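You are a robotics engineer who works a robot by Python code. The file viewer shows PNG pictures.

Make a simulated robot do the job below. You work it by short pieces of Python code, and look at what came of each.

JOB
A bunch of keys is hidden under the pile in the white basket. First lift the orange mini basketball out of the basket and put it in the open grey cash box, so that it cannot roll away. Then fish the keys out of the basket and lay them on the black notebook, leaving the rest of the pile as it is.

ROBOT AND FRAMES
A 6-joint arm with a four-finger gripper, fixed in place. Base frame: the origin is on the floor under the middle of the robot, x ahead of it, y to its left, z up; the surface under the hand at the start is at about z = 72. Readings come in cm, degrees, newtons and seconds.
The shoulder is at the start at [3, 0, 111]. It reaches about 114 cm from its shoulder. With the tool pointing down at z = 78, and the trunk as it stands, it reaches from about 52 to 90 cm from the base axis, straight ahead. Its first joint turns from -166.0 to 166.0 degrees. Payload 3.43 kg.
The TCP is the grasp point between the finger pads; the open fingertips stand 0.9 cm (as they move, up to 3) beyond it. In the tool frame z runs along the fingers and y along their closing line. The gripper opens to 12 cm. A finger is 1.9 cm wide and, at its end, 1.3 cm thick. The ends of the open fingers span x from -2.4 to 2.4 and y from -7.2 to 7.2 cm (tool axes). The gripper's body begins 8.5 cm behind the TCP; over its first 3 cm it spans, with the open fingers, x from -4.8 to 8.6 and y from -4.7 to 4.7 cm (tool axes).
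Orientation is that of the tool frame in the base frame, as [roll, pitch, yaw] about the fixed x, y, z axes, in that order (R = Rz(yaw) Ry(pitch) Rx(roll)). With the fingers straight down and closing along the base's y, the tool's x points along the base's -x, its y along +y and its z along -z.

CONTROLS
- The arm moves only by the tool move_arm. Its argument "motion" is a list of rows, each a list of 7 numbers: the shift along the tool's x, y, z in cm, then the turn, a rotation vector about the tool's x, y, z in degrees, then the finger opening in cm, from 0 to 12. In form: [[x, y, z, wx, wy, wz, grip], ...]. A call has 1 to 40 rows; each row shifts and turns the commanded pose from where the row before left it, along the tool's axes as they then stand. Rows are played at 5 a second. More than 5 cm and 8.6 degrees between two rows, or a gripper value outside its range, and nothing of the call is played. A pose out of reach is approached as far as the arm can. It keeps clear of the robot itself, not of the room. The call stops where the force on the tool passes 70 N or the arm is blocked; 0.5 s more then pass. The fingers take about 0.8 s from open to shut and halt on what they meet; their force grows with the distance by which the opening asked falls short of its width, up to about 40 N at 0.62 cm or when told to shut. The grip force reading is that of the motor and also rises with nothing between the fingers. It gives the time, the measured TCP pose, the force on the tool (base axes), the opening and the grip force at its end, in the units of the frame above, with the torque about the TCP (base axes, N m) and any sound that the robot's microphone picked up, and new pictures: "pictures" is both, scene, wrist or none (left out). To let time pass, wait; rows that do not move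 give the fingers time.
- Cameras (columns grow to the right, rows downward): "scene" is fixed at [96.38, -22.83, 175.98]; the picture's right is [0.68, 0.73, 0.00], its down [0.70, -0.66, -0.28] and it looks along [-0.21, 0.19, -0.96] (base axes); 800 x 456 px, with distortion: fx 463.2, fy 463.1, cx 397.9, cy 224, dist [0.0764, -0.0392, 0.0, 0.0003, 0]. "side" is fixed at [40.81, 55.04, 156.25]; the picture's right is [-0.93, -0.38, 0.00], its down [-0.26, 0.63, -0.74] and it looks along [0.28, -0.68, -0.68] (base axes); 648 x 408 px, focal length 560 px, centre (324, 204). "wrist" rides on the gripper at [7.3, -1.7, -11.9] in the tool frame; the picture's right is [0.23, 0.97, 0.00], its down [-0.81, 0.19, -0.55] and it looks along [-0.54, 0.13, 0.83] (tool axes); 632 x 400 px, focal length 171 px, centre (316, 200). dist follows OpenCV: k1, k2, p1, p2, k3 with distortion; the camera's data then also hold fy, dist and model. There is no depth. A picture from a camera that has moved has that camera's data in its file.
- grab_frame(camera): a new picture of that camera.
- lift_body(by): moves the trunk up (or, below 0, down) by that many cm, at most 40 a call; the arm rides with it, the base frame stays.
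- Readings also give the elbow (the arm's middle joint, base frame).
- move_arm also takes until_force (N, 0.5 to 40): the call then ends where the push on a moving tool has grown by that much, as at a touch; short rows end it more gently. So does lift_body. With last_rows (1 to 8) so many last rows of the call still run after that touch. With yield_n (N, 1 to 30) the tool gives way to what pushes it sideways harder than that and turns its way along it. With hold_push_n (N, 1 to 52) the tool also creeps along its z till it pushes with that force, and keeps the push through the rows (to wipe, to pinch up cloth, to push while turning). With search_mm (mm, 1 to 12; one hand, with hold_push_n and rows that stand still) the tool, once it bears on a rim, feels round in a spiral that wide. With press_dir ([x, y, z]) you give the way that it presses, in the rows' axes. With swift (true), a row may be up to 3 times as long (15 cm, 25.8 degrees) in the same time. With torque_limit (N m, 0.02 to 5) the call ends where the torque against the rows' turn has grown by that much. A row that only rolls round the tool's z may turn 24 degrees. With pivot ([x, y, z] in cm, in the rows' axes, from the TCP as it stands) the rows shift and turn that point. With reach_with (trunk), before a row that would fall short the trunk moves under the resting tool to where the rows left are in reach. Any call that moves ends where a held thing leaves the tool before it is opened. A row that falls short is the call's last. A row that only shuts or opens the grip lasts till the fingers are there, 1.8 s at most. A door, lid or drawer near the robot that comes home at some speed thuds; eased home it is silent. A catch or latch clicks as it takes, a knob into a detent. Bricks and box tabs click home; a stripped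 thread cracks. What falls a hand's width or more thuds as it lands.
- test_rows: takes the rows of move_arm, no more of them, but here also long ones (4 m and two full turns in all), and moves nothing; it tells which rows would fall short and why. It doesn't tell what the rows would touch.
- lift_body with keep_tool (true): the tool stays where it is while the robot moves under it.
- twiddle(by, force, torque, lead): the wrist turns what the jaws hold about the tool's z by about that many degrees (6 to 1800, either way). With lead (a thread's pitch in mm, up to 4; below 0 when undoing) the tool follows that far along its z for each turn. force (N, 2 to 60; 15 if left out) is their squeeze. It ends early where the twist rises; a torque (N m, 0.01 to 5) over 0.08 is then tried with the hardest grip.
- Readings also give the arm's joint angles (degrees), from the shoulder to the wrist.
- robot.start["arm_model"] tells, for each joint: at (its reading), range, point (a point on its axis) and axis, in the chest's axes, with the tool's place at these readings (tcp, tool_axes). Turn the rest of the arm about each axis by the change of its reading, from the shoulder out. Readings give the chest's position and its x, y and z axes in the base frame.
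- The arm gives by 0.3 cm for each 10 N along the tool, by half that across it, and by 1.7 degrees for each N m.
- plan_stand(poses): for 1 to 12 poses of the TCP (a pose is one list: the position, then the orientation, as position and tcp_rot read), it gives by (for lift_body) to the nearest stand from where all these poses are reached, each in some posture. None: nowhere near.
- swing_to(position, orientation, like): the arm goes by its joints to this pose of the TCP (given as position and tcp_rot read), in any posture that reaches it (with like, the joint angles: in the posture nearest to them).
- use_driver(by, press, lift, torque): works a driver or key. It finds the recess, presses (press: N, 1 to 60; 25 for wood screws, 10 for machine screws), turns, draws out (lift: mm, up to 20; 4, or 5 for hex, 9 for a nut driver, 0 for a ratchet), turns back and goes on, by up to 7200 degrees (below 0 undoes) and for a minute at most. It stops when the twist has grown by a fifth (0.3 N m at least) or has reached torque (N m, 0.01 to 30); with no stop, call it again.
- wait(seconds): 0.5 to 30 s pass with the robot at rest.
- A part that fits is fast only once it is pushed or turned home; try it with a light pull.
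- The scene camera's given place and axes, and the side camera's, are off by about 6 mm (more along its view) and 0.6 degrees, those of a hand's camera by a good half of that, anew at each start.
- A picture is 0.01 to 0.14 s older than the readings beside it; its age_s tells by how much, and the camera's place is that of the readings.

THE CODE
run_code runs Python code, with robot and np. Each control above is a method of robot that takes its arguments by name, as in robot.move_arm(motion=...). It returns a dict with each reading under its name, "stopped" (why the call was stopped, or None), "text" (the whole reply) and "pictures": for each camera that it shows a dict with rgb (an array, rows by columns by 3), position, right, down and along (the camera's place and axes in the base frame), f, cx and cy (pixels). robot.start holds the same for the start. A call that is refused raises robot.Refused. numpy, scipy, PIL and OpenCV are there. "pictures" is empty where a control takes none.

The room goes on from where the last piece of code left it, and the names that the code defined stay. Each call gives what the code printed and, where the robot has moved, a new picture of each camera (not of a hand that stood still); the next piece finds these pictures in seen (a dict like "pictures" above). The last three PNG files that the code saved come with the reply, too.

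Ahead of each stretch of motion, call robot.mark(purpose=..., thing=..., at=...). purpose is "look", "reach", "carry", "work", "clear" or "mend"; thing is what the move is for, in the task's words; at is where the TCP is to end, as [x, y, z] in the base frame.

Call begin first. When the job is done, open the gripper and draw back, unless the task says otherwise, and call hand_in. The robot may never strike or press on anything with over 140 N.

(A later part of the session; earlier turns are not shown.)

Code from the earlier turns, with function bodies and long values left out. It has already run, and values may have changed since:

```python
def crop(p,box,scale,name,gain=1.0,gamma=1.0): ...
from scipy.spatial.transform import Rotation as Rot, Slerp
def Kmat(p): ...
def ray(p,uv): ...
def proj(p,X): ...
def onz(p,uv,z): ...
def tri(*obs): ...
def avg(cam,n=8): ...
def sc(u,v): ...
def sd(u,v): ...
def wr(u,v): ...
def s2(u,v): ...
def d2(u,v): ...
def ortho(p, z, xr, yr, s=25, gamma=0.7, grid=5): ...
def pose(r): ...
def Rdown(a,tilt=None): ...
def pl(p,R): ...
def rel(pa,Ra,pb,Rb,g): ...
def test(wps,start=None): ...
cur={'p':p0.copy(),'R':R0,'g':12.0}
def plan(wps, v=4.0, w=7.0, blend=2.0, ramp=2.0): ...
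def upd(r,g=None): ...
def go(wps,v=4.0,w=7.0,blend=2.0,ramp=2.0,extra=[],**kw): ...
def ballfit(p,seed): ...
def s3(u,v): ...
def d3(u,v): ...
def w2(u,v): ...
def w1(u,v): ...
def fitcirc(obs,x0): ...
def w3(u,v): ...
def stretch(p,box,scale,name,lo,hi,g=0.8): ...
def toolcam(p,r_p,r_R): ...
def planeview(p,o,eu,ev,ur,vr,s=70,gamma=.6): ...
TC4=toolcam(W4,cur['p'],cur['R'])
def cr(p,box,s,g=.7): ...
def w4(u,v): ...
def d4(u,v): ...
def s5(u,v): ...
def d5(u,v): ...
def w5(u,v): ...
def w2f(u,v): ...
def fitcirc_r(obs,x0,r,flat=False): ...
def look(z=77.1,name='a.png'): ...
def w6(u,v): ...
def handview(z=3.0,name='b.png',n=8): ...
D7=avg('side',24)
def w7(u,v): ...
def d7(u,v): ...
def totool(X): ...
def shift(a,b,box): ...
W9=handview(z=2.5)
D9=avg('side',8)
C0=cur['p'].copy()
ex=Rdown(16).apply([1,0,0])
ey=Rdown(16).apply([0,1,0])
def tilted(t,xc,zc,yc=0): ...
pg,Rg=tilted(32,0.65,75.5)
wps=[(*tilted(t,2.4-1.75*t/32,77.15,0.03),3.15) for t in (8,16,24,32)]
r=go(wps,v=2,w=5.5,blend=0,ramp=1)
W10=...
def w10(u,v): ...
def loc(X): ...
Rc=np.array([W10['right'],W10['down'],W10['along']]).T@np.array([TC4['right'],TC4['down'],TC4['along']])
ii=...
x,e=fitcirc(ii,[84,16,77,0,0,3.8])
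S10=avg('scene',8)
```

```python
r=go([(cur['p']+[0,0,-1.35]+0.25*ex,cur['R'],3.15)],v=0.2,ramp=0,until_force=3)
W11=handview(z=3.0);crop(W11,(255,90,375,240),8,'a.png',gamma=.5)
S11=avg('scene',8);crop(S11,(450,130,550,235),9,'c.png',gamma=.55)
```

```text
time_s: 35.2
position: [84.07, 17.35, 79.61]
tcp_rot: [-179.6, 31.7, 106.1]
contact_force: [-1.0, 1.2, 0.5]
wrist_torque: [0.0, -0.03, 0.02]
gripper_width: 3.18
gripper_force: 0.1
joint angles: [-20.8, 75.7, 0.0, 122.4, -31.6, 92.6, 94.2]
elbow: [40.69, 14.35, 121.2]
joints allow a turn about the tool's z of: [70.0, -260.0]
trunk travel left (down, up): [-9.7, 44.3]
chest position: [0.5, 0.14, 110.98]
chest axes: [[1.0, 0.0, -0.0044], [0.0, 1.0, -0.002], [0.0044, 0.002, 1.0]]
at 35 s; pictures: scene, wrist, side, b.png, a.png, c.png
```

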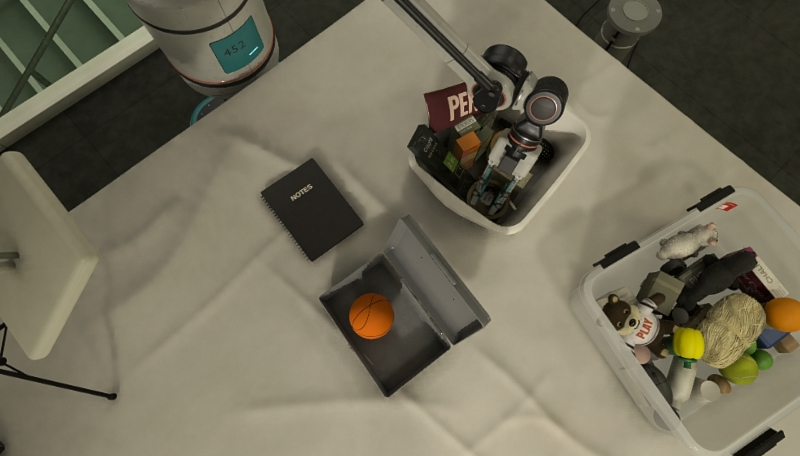

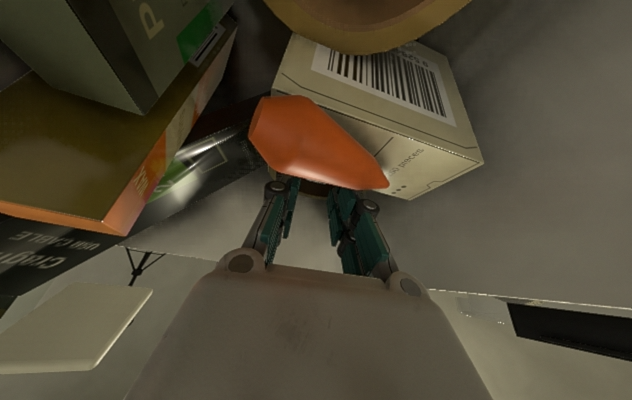

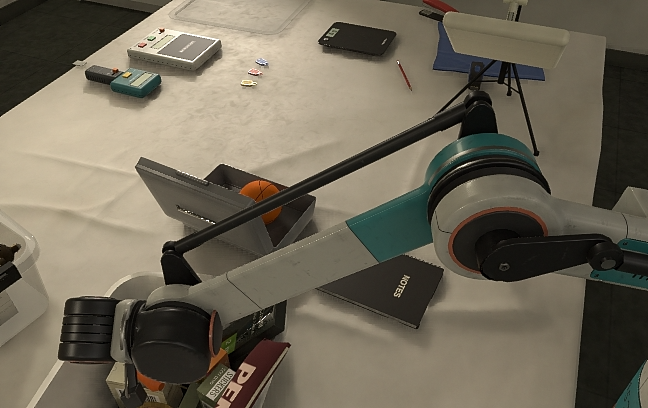

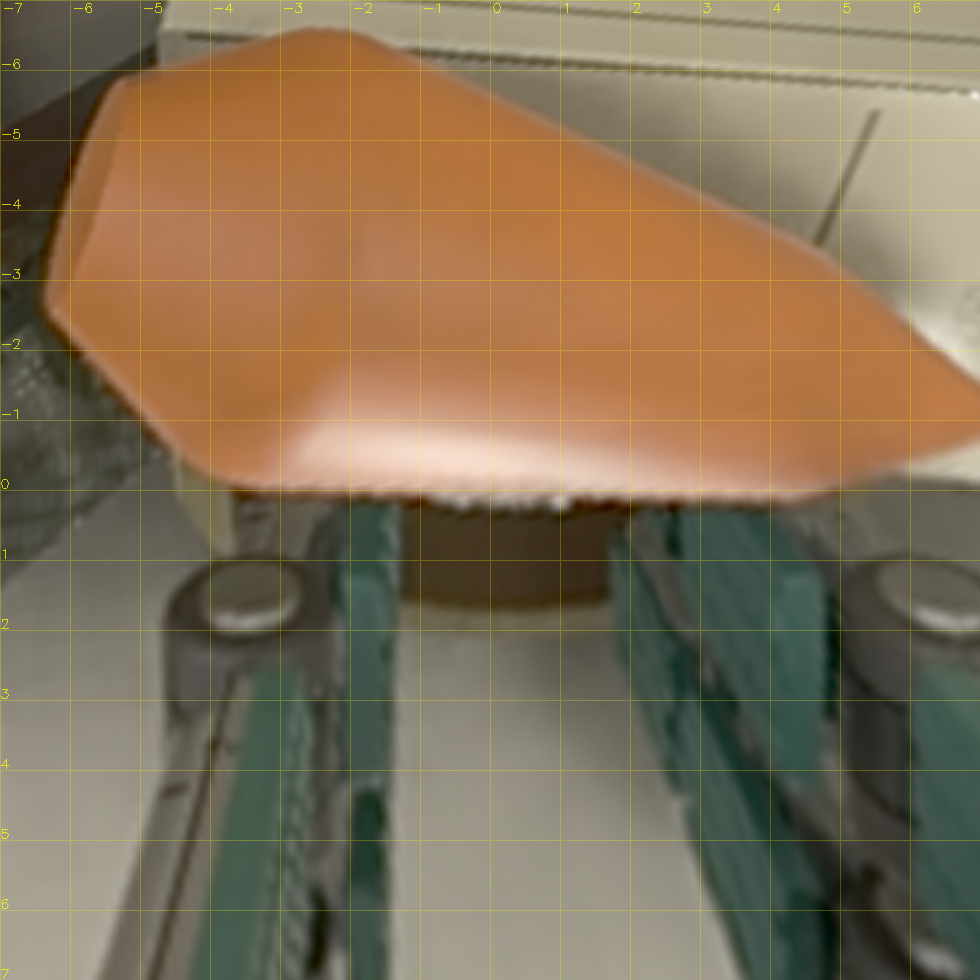

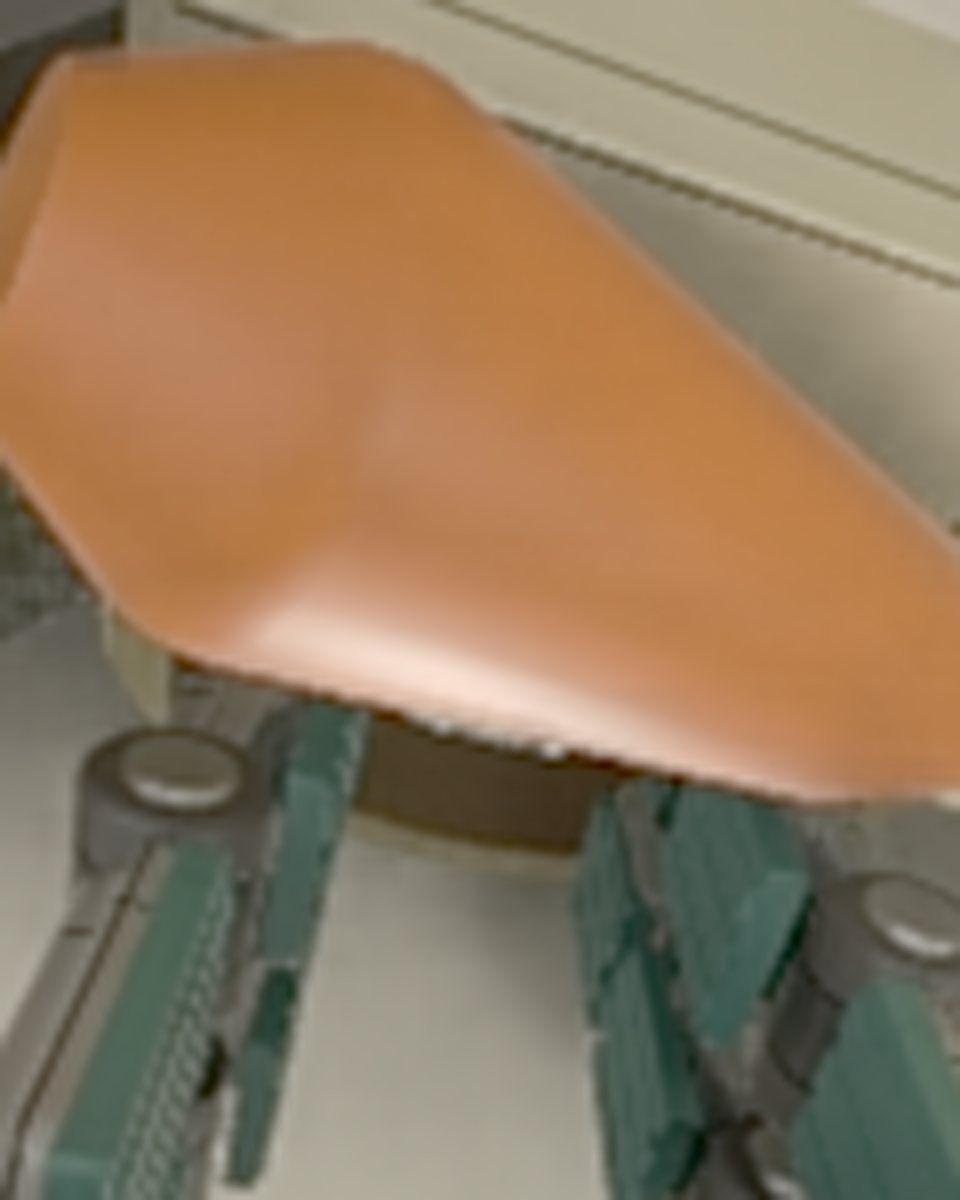

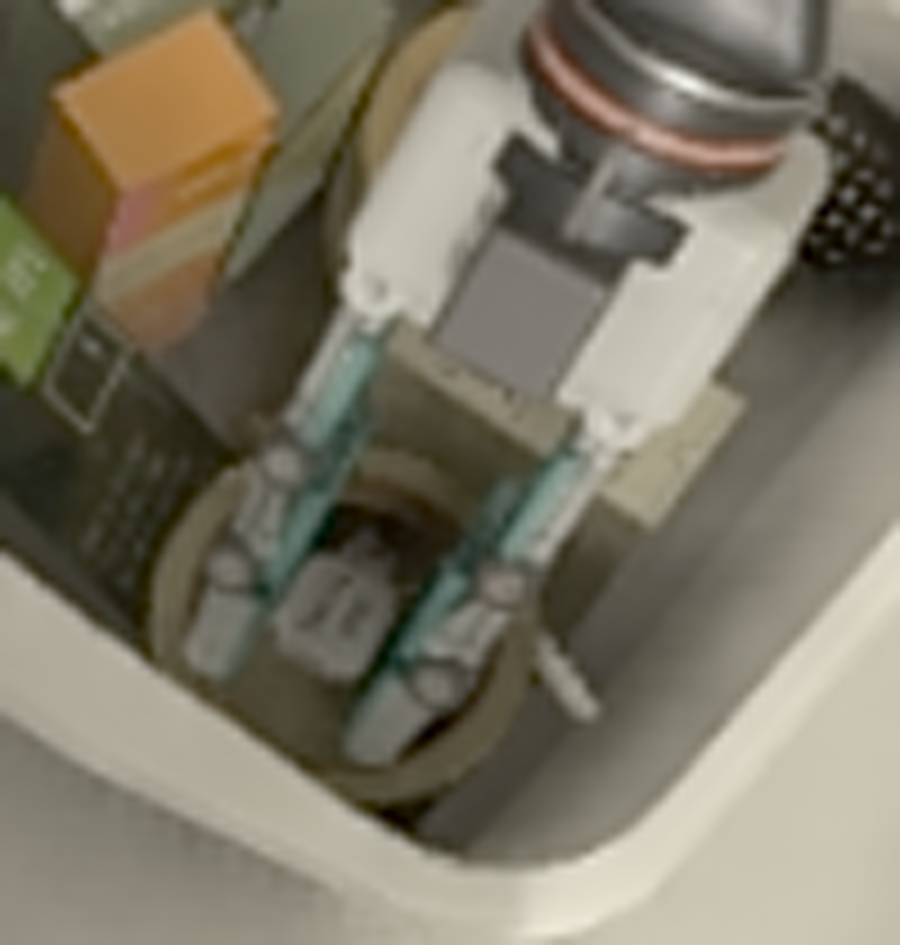

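```python
r=robot.move_arm(motion=[[0,0,0,0,0,0,1.9]]);upd(r,1.9)
S12=avg('scene',8);crop(S12,(450,130,550,235),9,'c.png',gamma=.55)
```

```text
time_s: 36.1
position: [84.06, 17.36, 79.63]
tcp_rot: [-179.7, 32.4, 106.0]
contact_force: [0.6, -1.5, 3.1]
mean force: [0.23, -0.18, 0.26]
wrist_torque: [0.01, -0.04, 0.0]
gripper_width: 2.64
gripper_force: 39.2
joint angles: [-21.0, 75.8, 0.0, 122.5, -32.1, 92.6, 94.4]
elbow: [40.59, 14.47, 121.33]
joints allow a turn about the tool's z of: [70.0, -260.0]
trunk travel left (down, up): [-9.7, 44.3]
chest position: [0.49, 0.13, 110.99]
chest axes: [[1.0, 0.0, -0.0043], [0.0, 1.0, -0.0019], [0.0043, 0.0019, 1.0]]
at 36 s; pictures: scene, wrist, side, c.png
```

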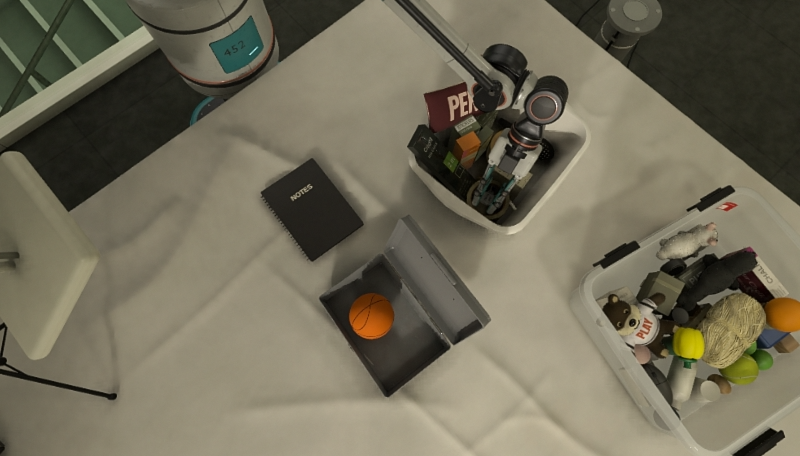

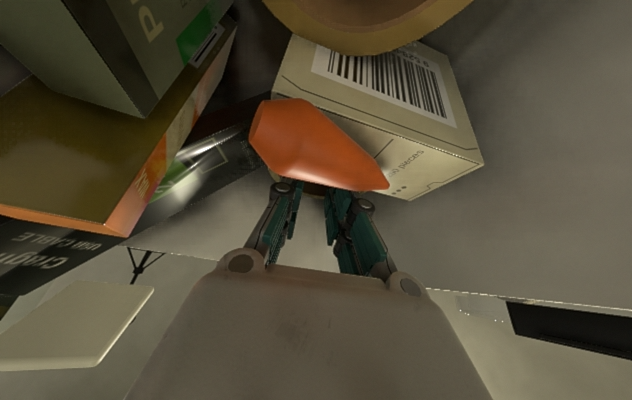

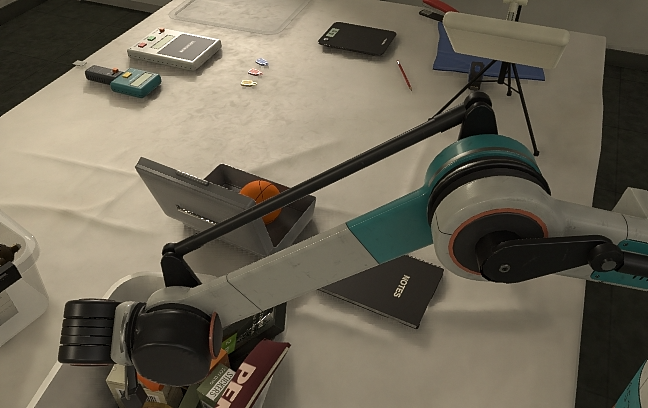

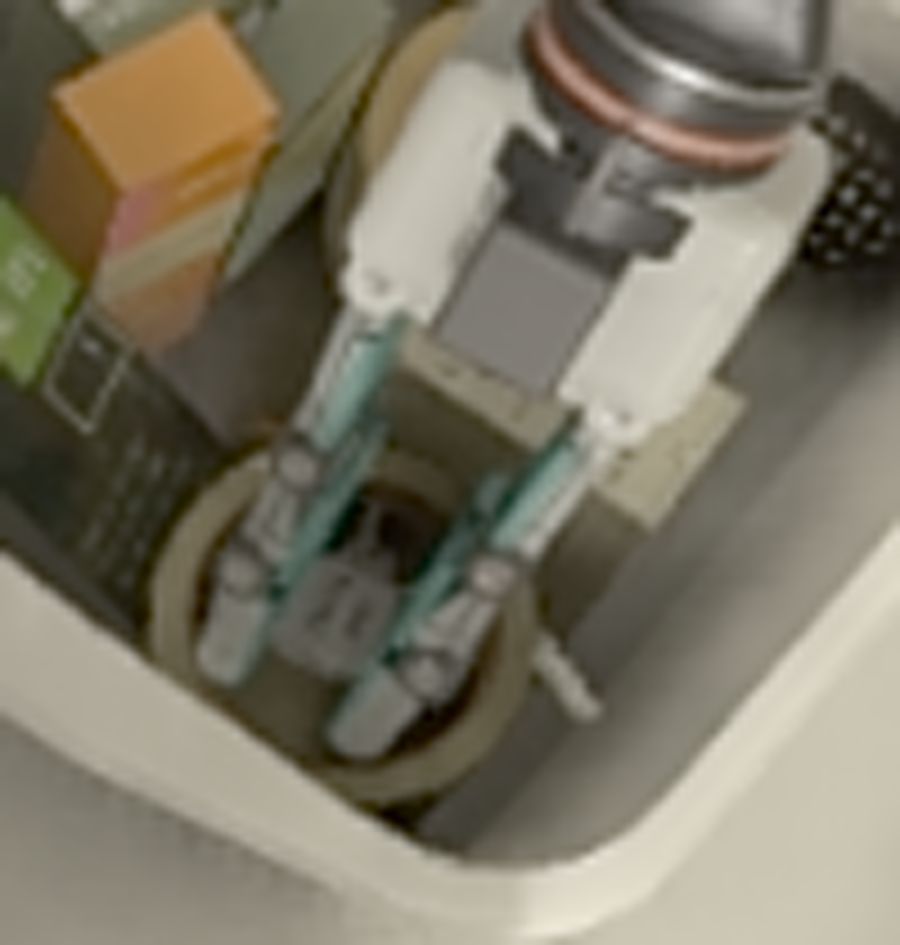

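```python
robot.mark(purpose='carry',thing='bunch of keys',at=[57.5,-14,77])
c=loc(cur['p']+cur['R'].apply([2.4,0,3.0]));print(c)
wps=[(*tilted(32,-0.8,77.5,c[1]),1.9),(*tilted(22,-1.9,79.0,c[1]),1.9)]
r=go(wps,v=0.45,w=2,blend=0.5,ramp=0,until_force=4)
def views():
    W=avg('wrist',6);S=avg('scene',6);D=avg('side',6)
    crop(W,(240,80,400,230),6,'a.png',gamma=.5);crop(S,(450,130,550,235),9,'b.png',gamma=.55);crop(D,(95,280,235,408),7,'c.png',gamma=.55)
    return W,S,D
W13,S13,D13=views()
```

```text
[ 0.98  0.03 75.81]
time_s: 38.4
position: [84.71, 15.42, 81.51]
tcp_rot: [180.0, 29.8, 105.9]
contact_force: [-0.4, 0.0, 1.2]
wrist_torque: [-0.03, 0.0, -0.02]
gripper_width: 2.64
gripper_force: 39.5
joint angles: [-19.0, 72.9, 0.0, 121.7, -29.7, 91.3, 92.9]
elbow: [40.69, 12.79, 122.99]
joints allow a turn about the tool's z of: [80.0, -260.0]
trunk travel left (down, up): [-9.7, 44.3]
chest position: [0.51, 0.12, 110.98]
chest axes: [[1.0, -0.0003, -0.0045], [0.0003, 1.0, -0.0018], [0.0045, 0.0018, 1.0]]
stopped in row 9: the force on the tool changed by as much as was asked; the commanded pose now lies on the row's line, as far along as the tool got
at 38 s; pictures: scene, wrist, side, a.png, b.png, c.png
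```

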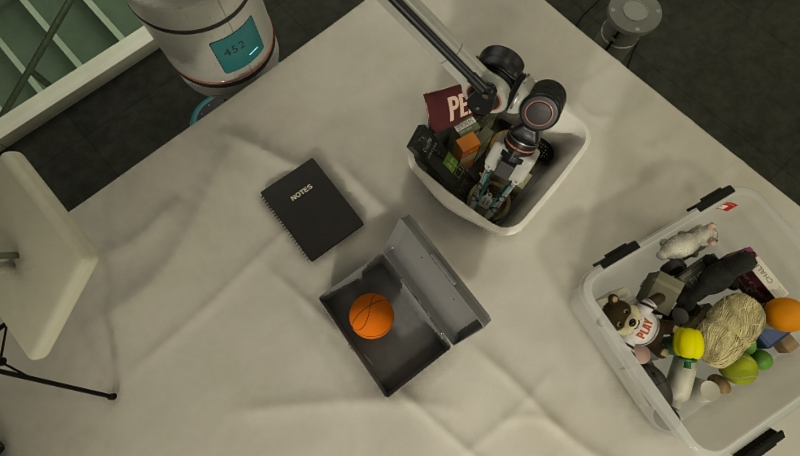

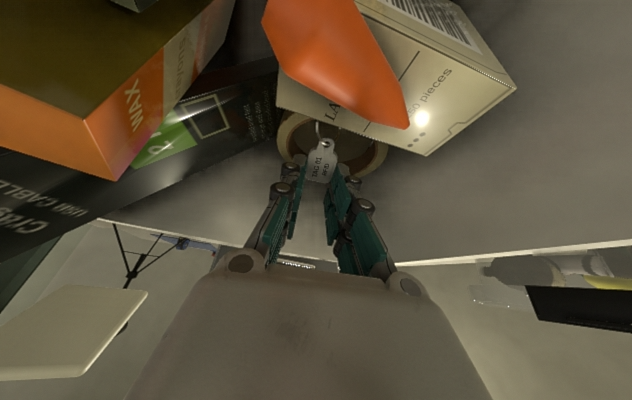

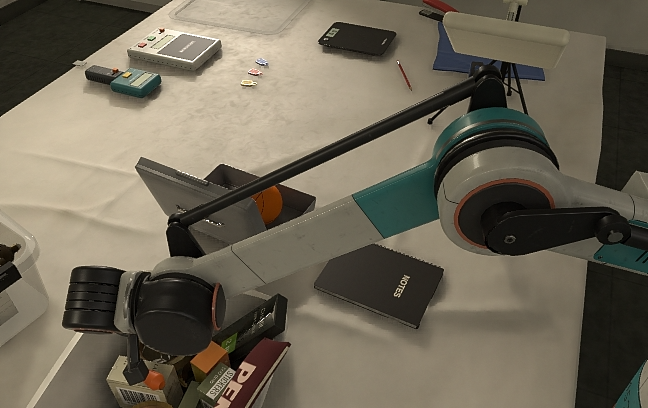

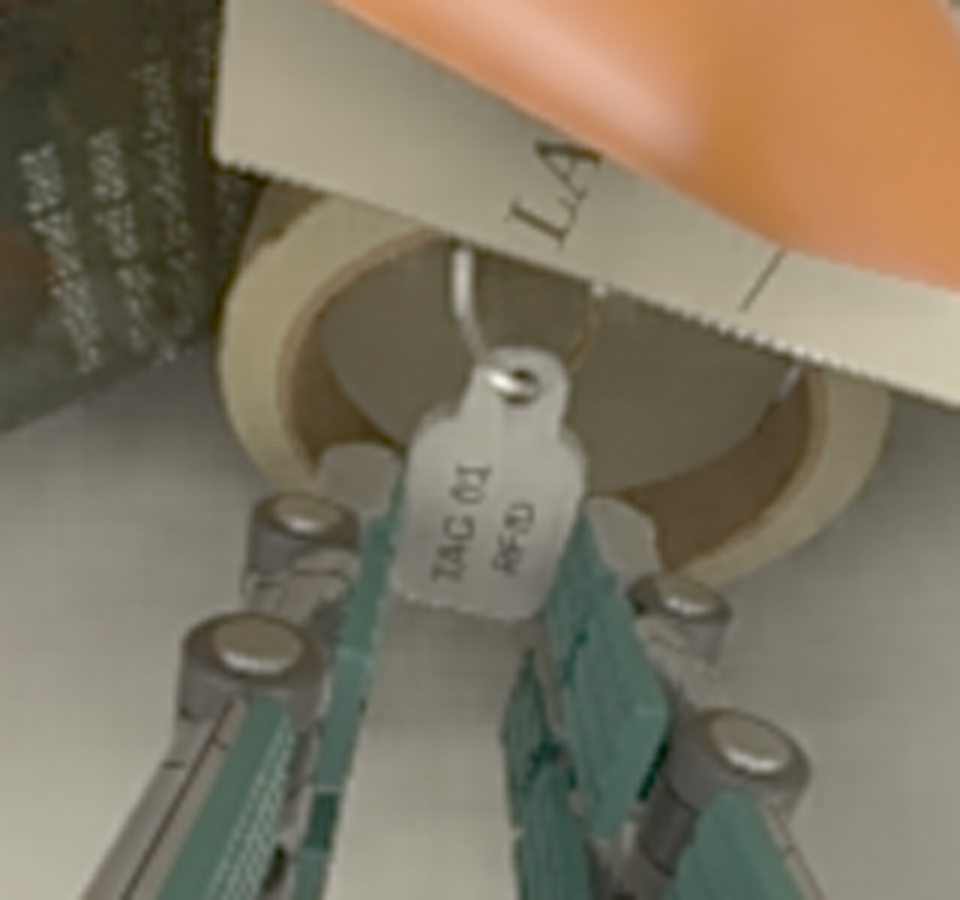

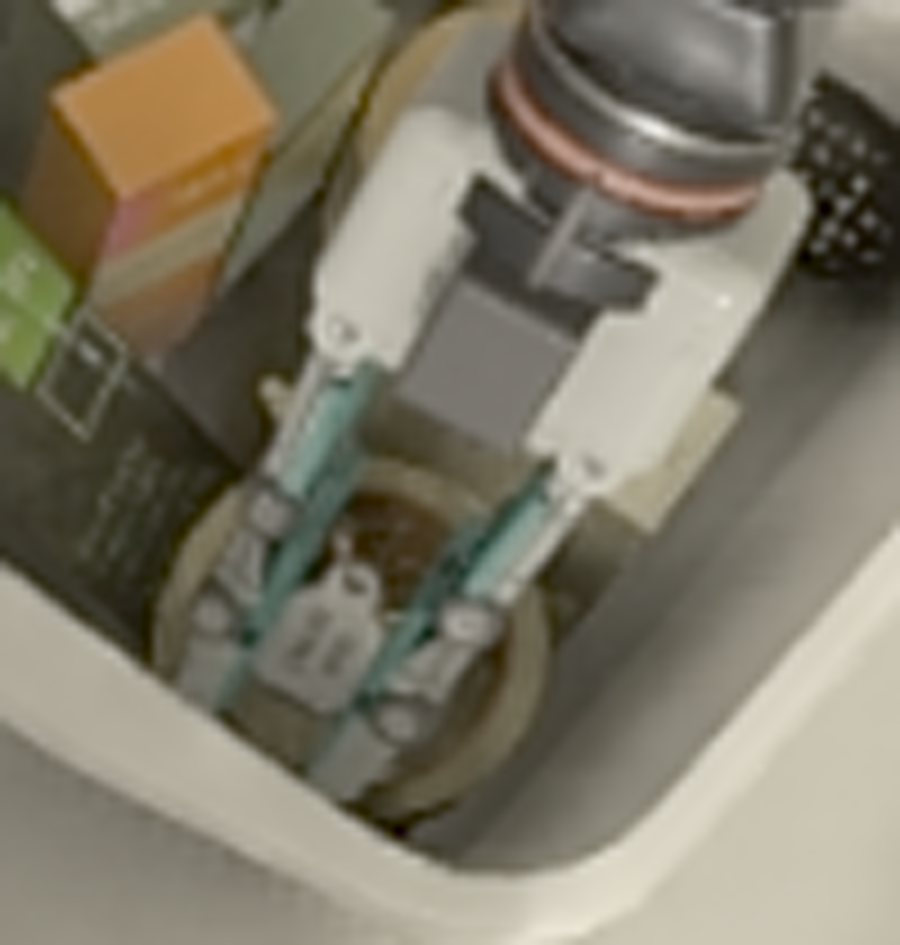

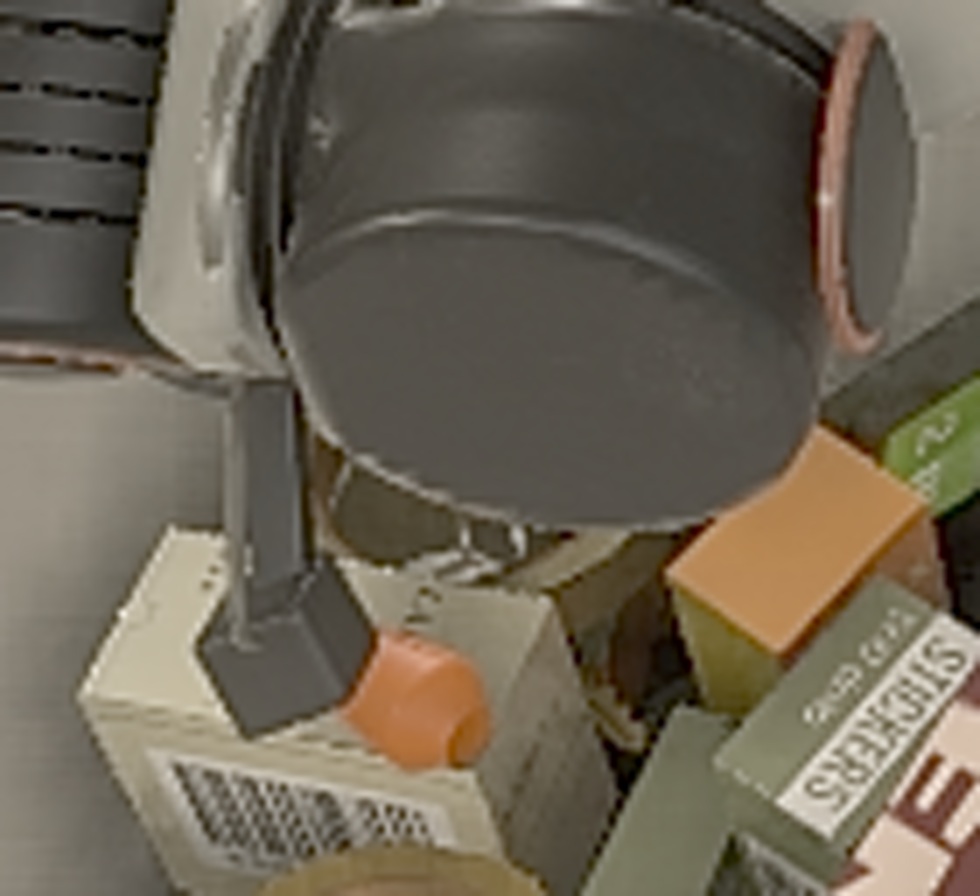

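```python
H=onz(TC4,(325.5,143.7),2.7);print(H)
h0=cur['p']+cur['R'].apply(H);print(loc(h0))
def athole(t,h,a=16):
    R=Rdown(a)*Rot.from_rotvec([0,-t,0],degrees=True)
    return np.array(h)-R.apply(H),R
wps=[(*athole(26,h0+[0,0,1.3]),1.9),(*athole(20,h0+[0,0,2.6]),1.9)]
r=go(wps,v=0.35,w=2,blend=0,ramp=0,until_force=4)
W14,S14,D14=views()
```

```text
[3.66 0.15 2.7 ]
[ 0.35  0.29 77.35]
time_s: 40.5
position: [84.89, 14.76, 83.64]
tcp_rot: [180.0, 19.8, 106.0]
contact_force: [0.3, -0.1, -0.8]
wrist_torque: [-0.01, 0.02, -0.01]
gripper_width: 2.64
gripper_force: 38.9
joint angles: [-15.9, 69.0, 0.0, 119.5, -19.8, 89.7, 90.1]
elbow: [40.37, 10.76, 126.11]
joints allow a turn about the tool's z of: [80.0, -260.0]
trunk travel left (down, up): [-9.7, 44.3]
chest position: [0.51, 0.11, 110.98]
chest axes: [[1.0, 0.0, -0.0045], [0.0, 1.0, -0.0017], [0.0045, 0.0017, 1.0]]
at 41 s; pictures: scene, wrist, side, a.png, b.png, c.png
```

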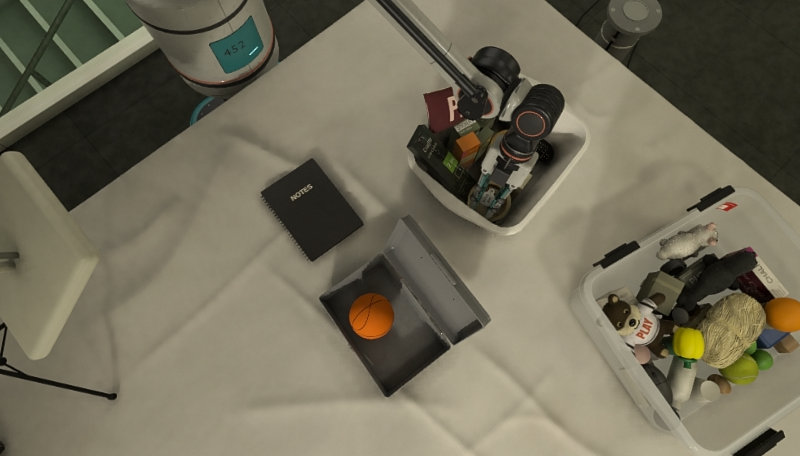

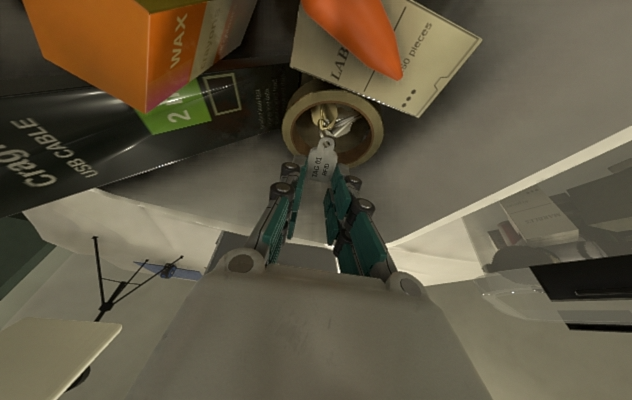

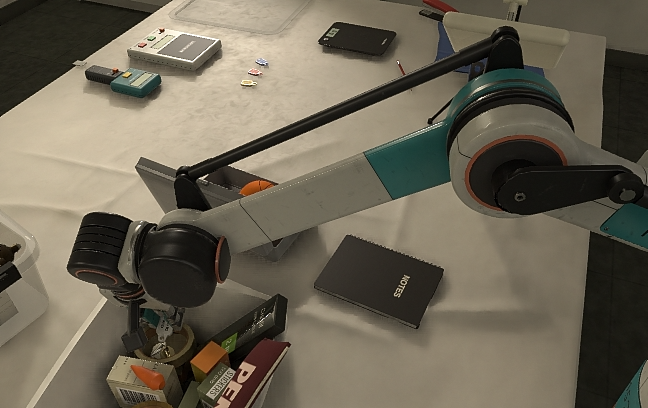

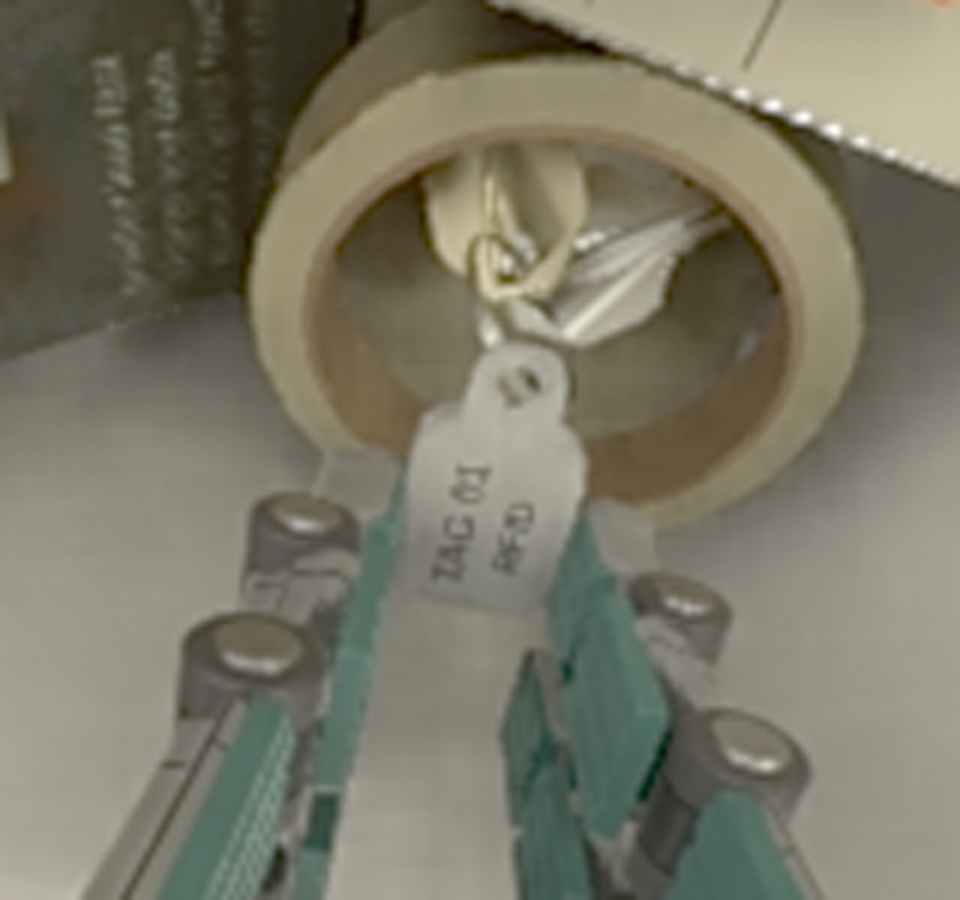

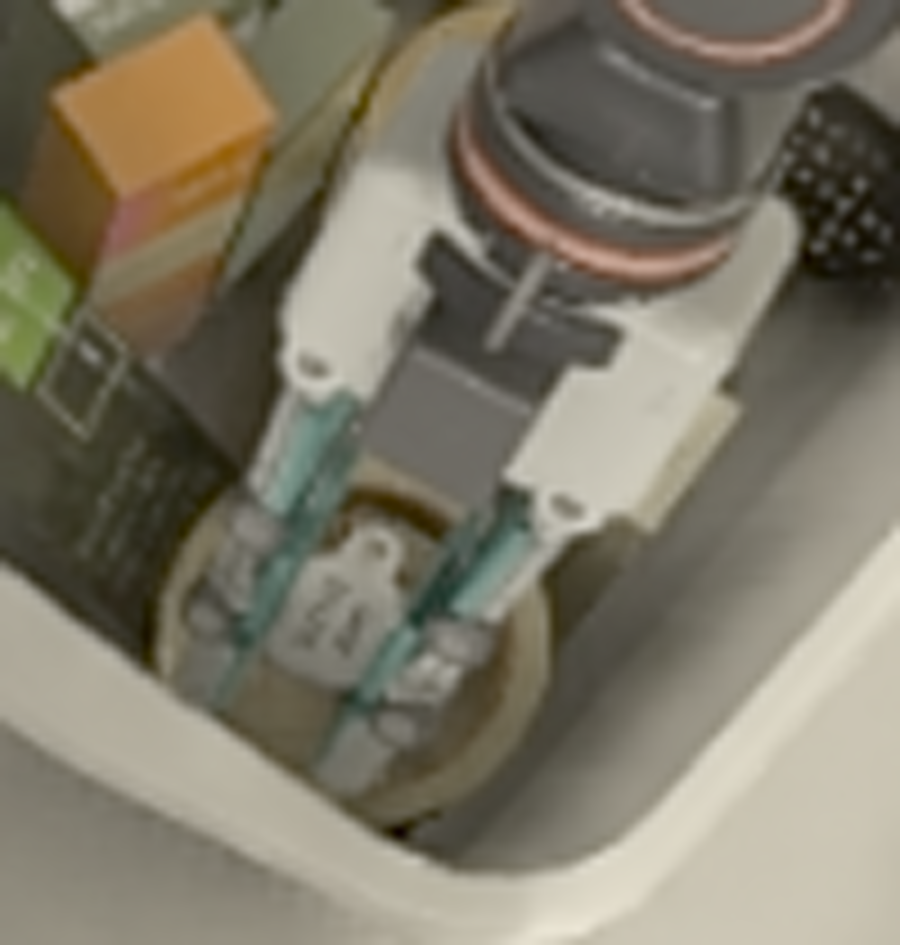

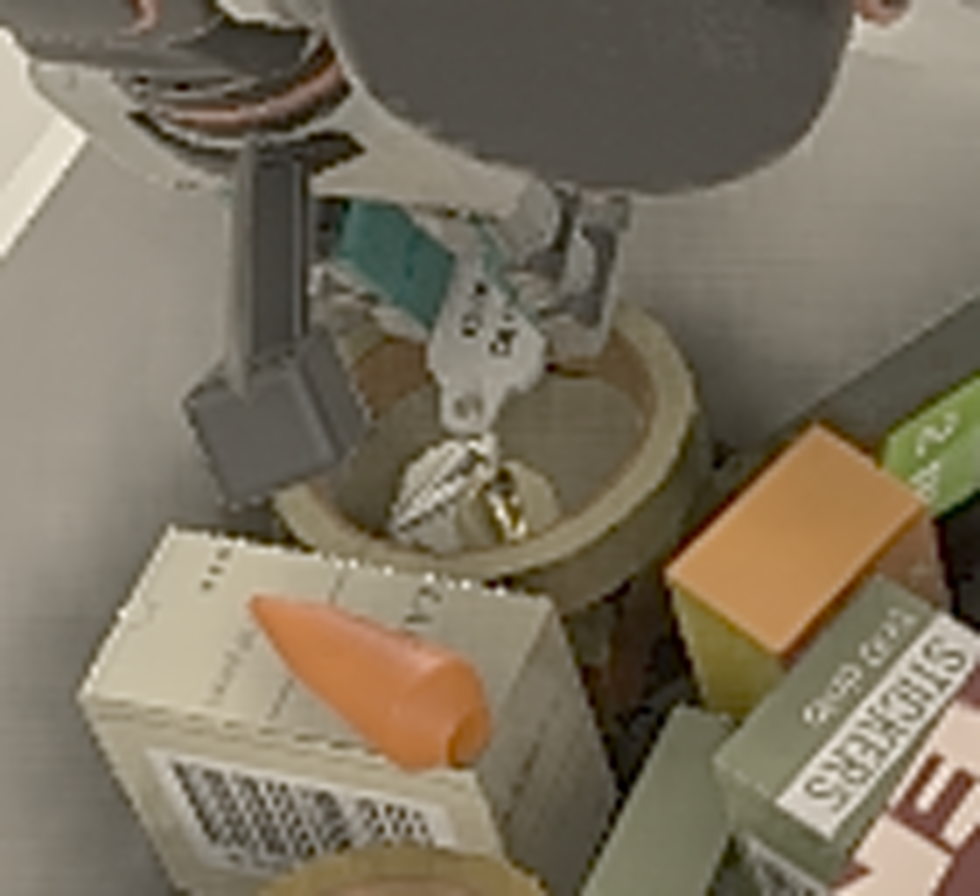

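```python
h0=cur['p']+cur['R'].apply(H)
wps=[(*athole(20,h0+[0,0,2.2]-0.6*ex),1.9),(*athole(20,h0+[0,0,6]-0.6*ex),1.9)]
r=go(wps,v=0.48,w=2,blend=0.5,ramp=0,until_force=4)
W15,S15,D15=views()
```

```text
time_s: 43.8
position: [85.09, 14.22, 89.52]
tcp_rot: [180.0, 19.8, 106.0]
contact_force: [0.4, -1.1, -0.7]
wrist_torque: [0.01, -0.03, 0.0]
gripper_width: 2.64
gripper_force: 38.6
joint angles: [-15.5, 64.1, 0.0, 115.0, -19.8, 89.5, 89.7]
elbow: [39.02, 9.98, 129.48]
joints allow a turn about the tool's z of: [80.0, -260.0]
trunk travel left (down, up): [-9.7, 44.3]
chest position: [0.5, 0.1, 110.98]
chest axes: [[1.0, 0.0, -0.0044], [0.0, 1.0, -0.0016], [0.0044, 0.0016, 1.0]]
at 44 s; pictures: scene, wrist, side, a.png, b.png, c.png
```

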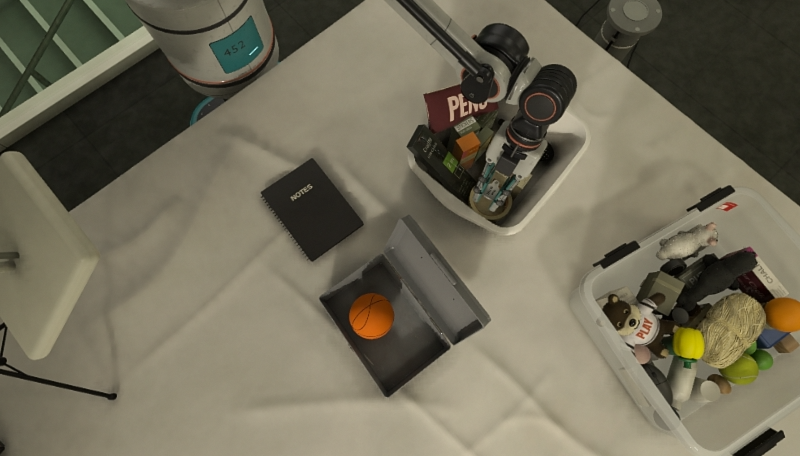

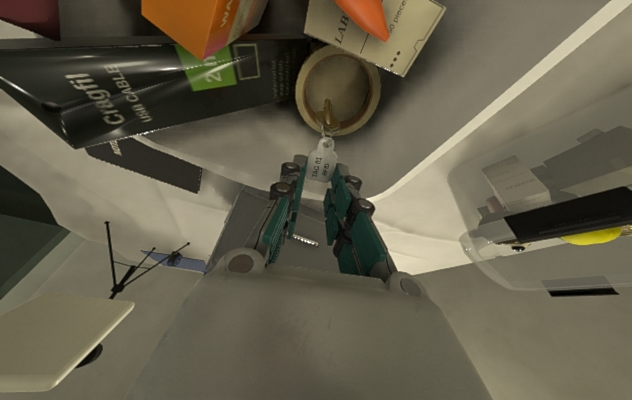

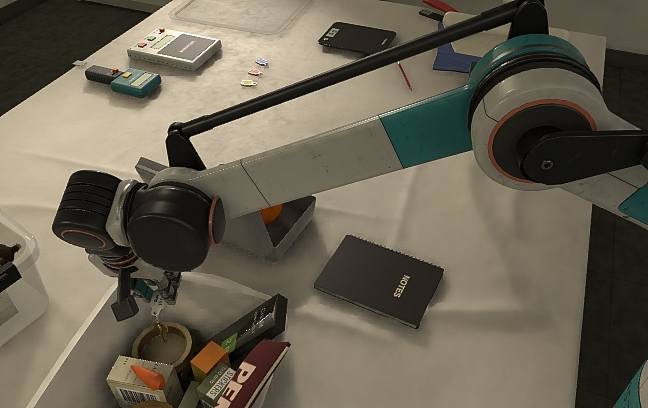

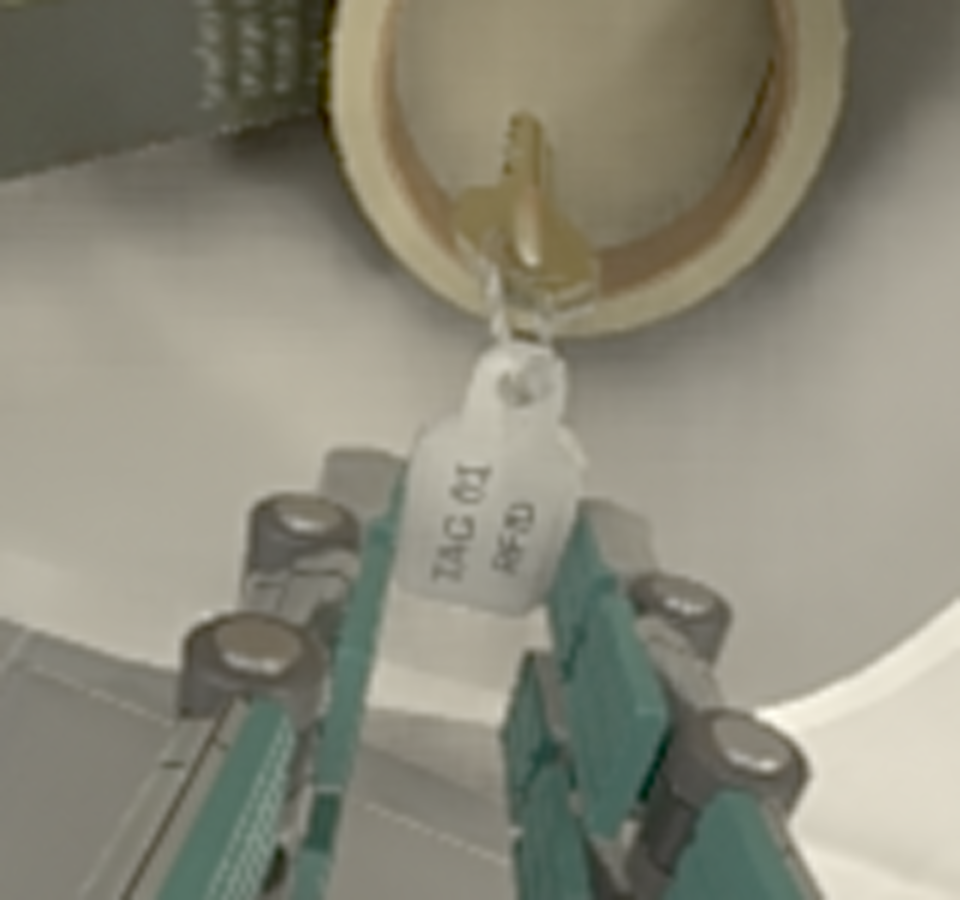

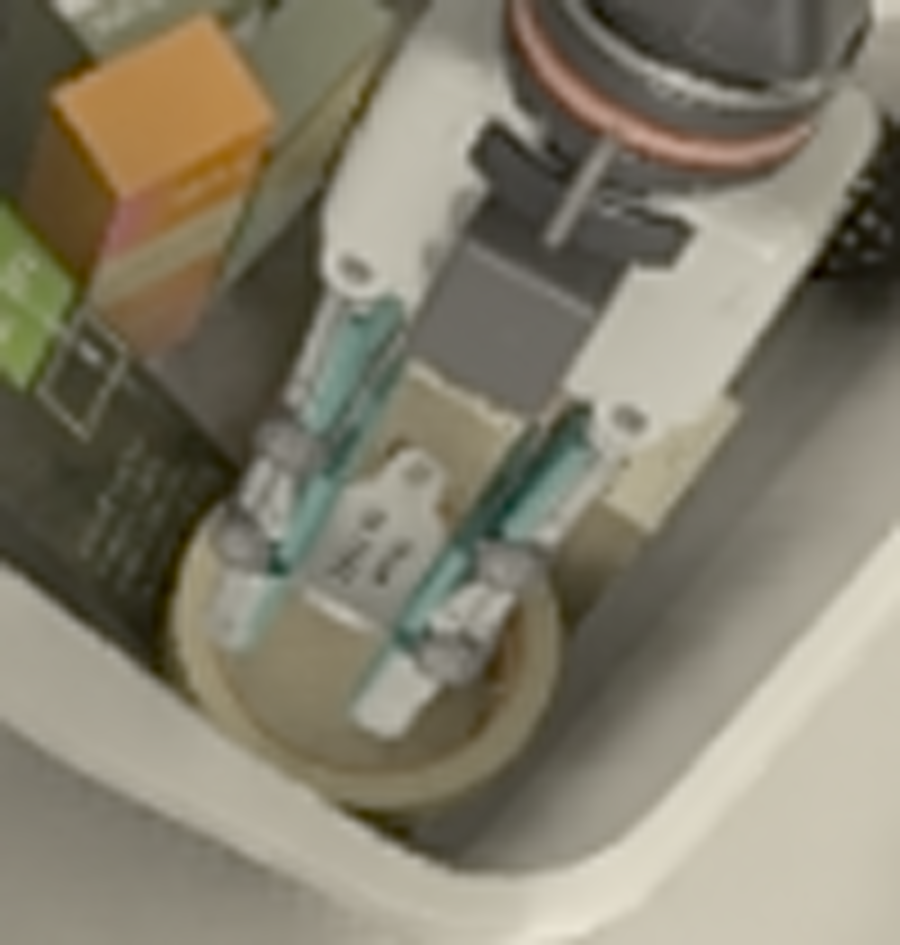

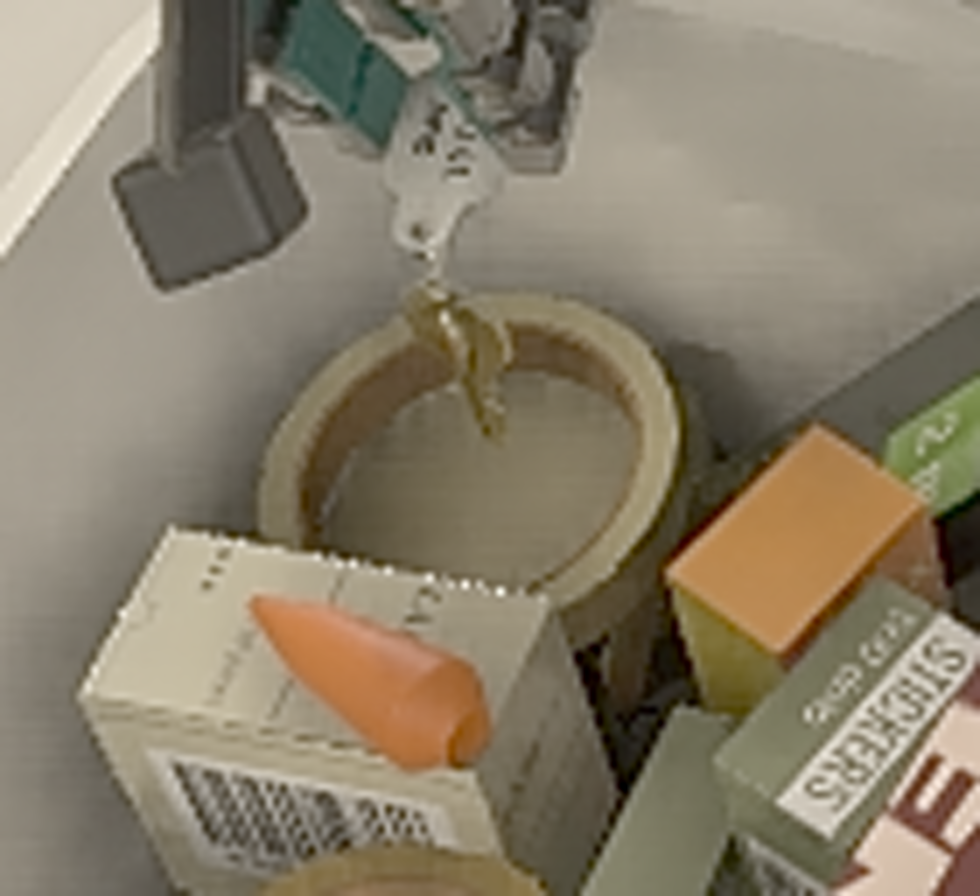

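```python
print('key tip',tri((W15,(327,98.5)),(D15,(165,342))))
h0=cur['p']+cur['R'].apply(H)
robot.mark(purpose='carry',thing='bunch of keys',at=[float(v) for v in athole(8,[59.5,-15,73.8],65)[0]])
wps=[(*athole(17,[83.5,15.5,96],20),1.9),(*athole(14,[77,8,101],32),1.9),(*athole(11,[65,-3,100],48),1.9),(*athole(8,[55,-11,92],65),1.9),(*athole(8,[53.3,-12.2,83.5],65),1.9)]
r=go(wps,v=3.0,w=6,blend=2.5,ramp=4)
if r:
    W16=avg('wrist',3);S16=avg('scene',16);D16=avg('side',8)
    crop(S16,(395,50,605,250),5,'a.png',gamma=.6);crop(D16,(300,150,470,340),5,'b.png',gamma=.6)
```

```text
key tip (array([83.85, 17.11, 78.71]), array([0.05, 0.05]))
time_s: 49.7
position: [56.16, -13.65, 86.9]
tcp_rot: [-179.9, 8.0, 154.7]
contact_force: [-0.2, -0.3, -0.3]
wrist_torque: [-0.02, -0.02, 0.03]
gripper_width: 2.64
gripper_force: 39.1
joint angles: [13.7, 34.6, 0.0, 152.6, -1.7, 82.0, 11.7]
elbow: [25.84, -5.63, 145.47]
joints allow a turn about the tool's z of: [160.0, -180.0]
trunk travel left (down, up): [-9.7, 44.3]
chest position: [0.32, -0.03, 110.94]
chest axes: [[1.0, 0.0, -0.0029], [0.0, 1.0, 0.0], [0.0029, 0.0, 1.0]]
at 50 s; pictures: scene, wrist, side, a.png, b.png
```

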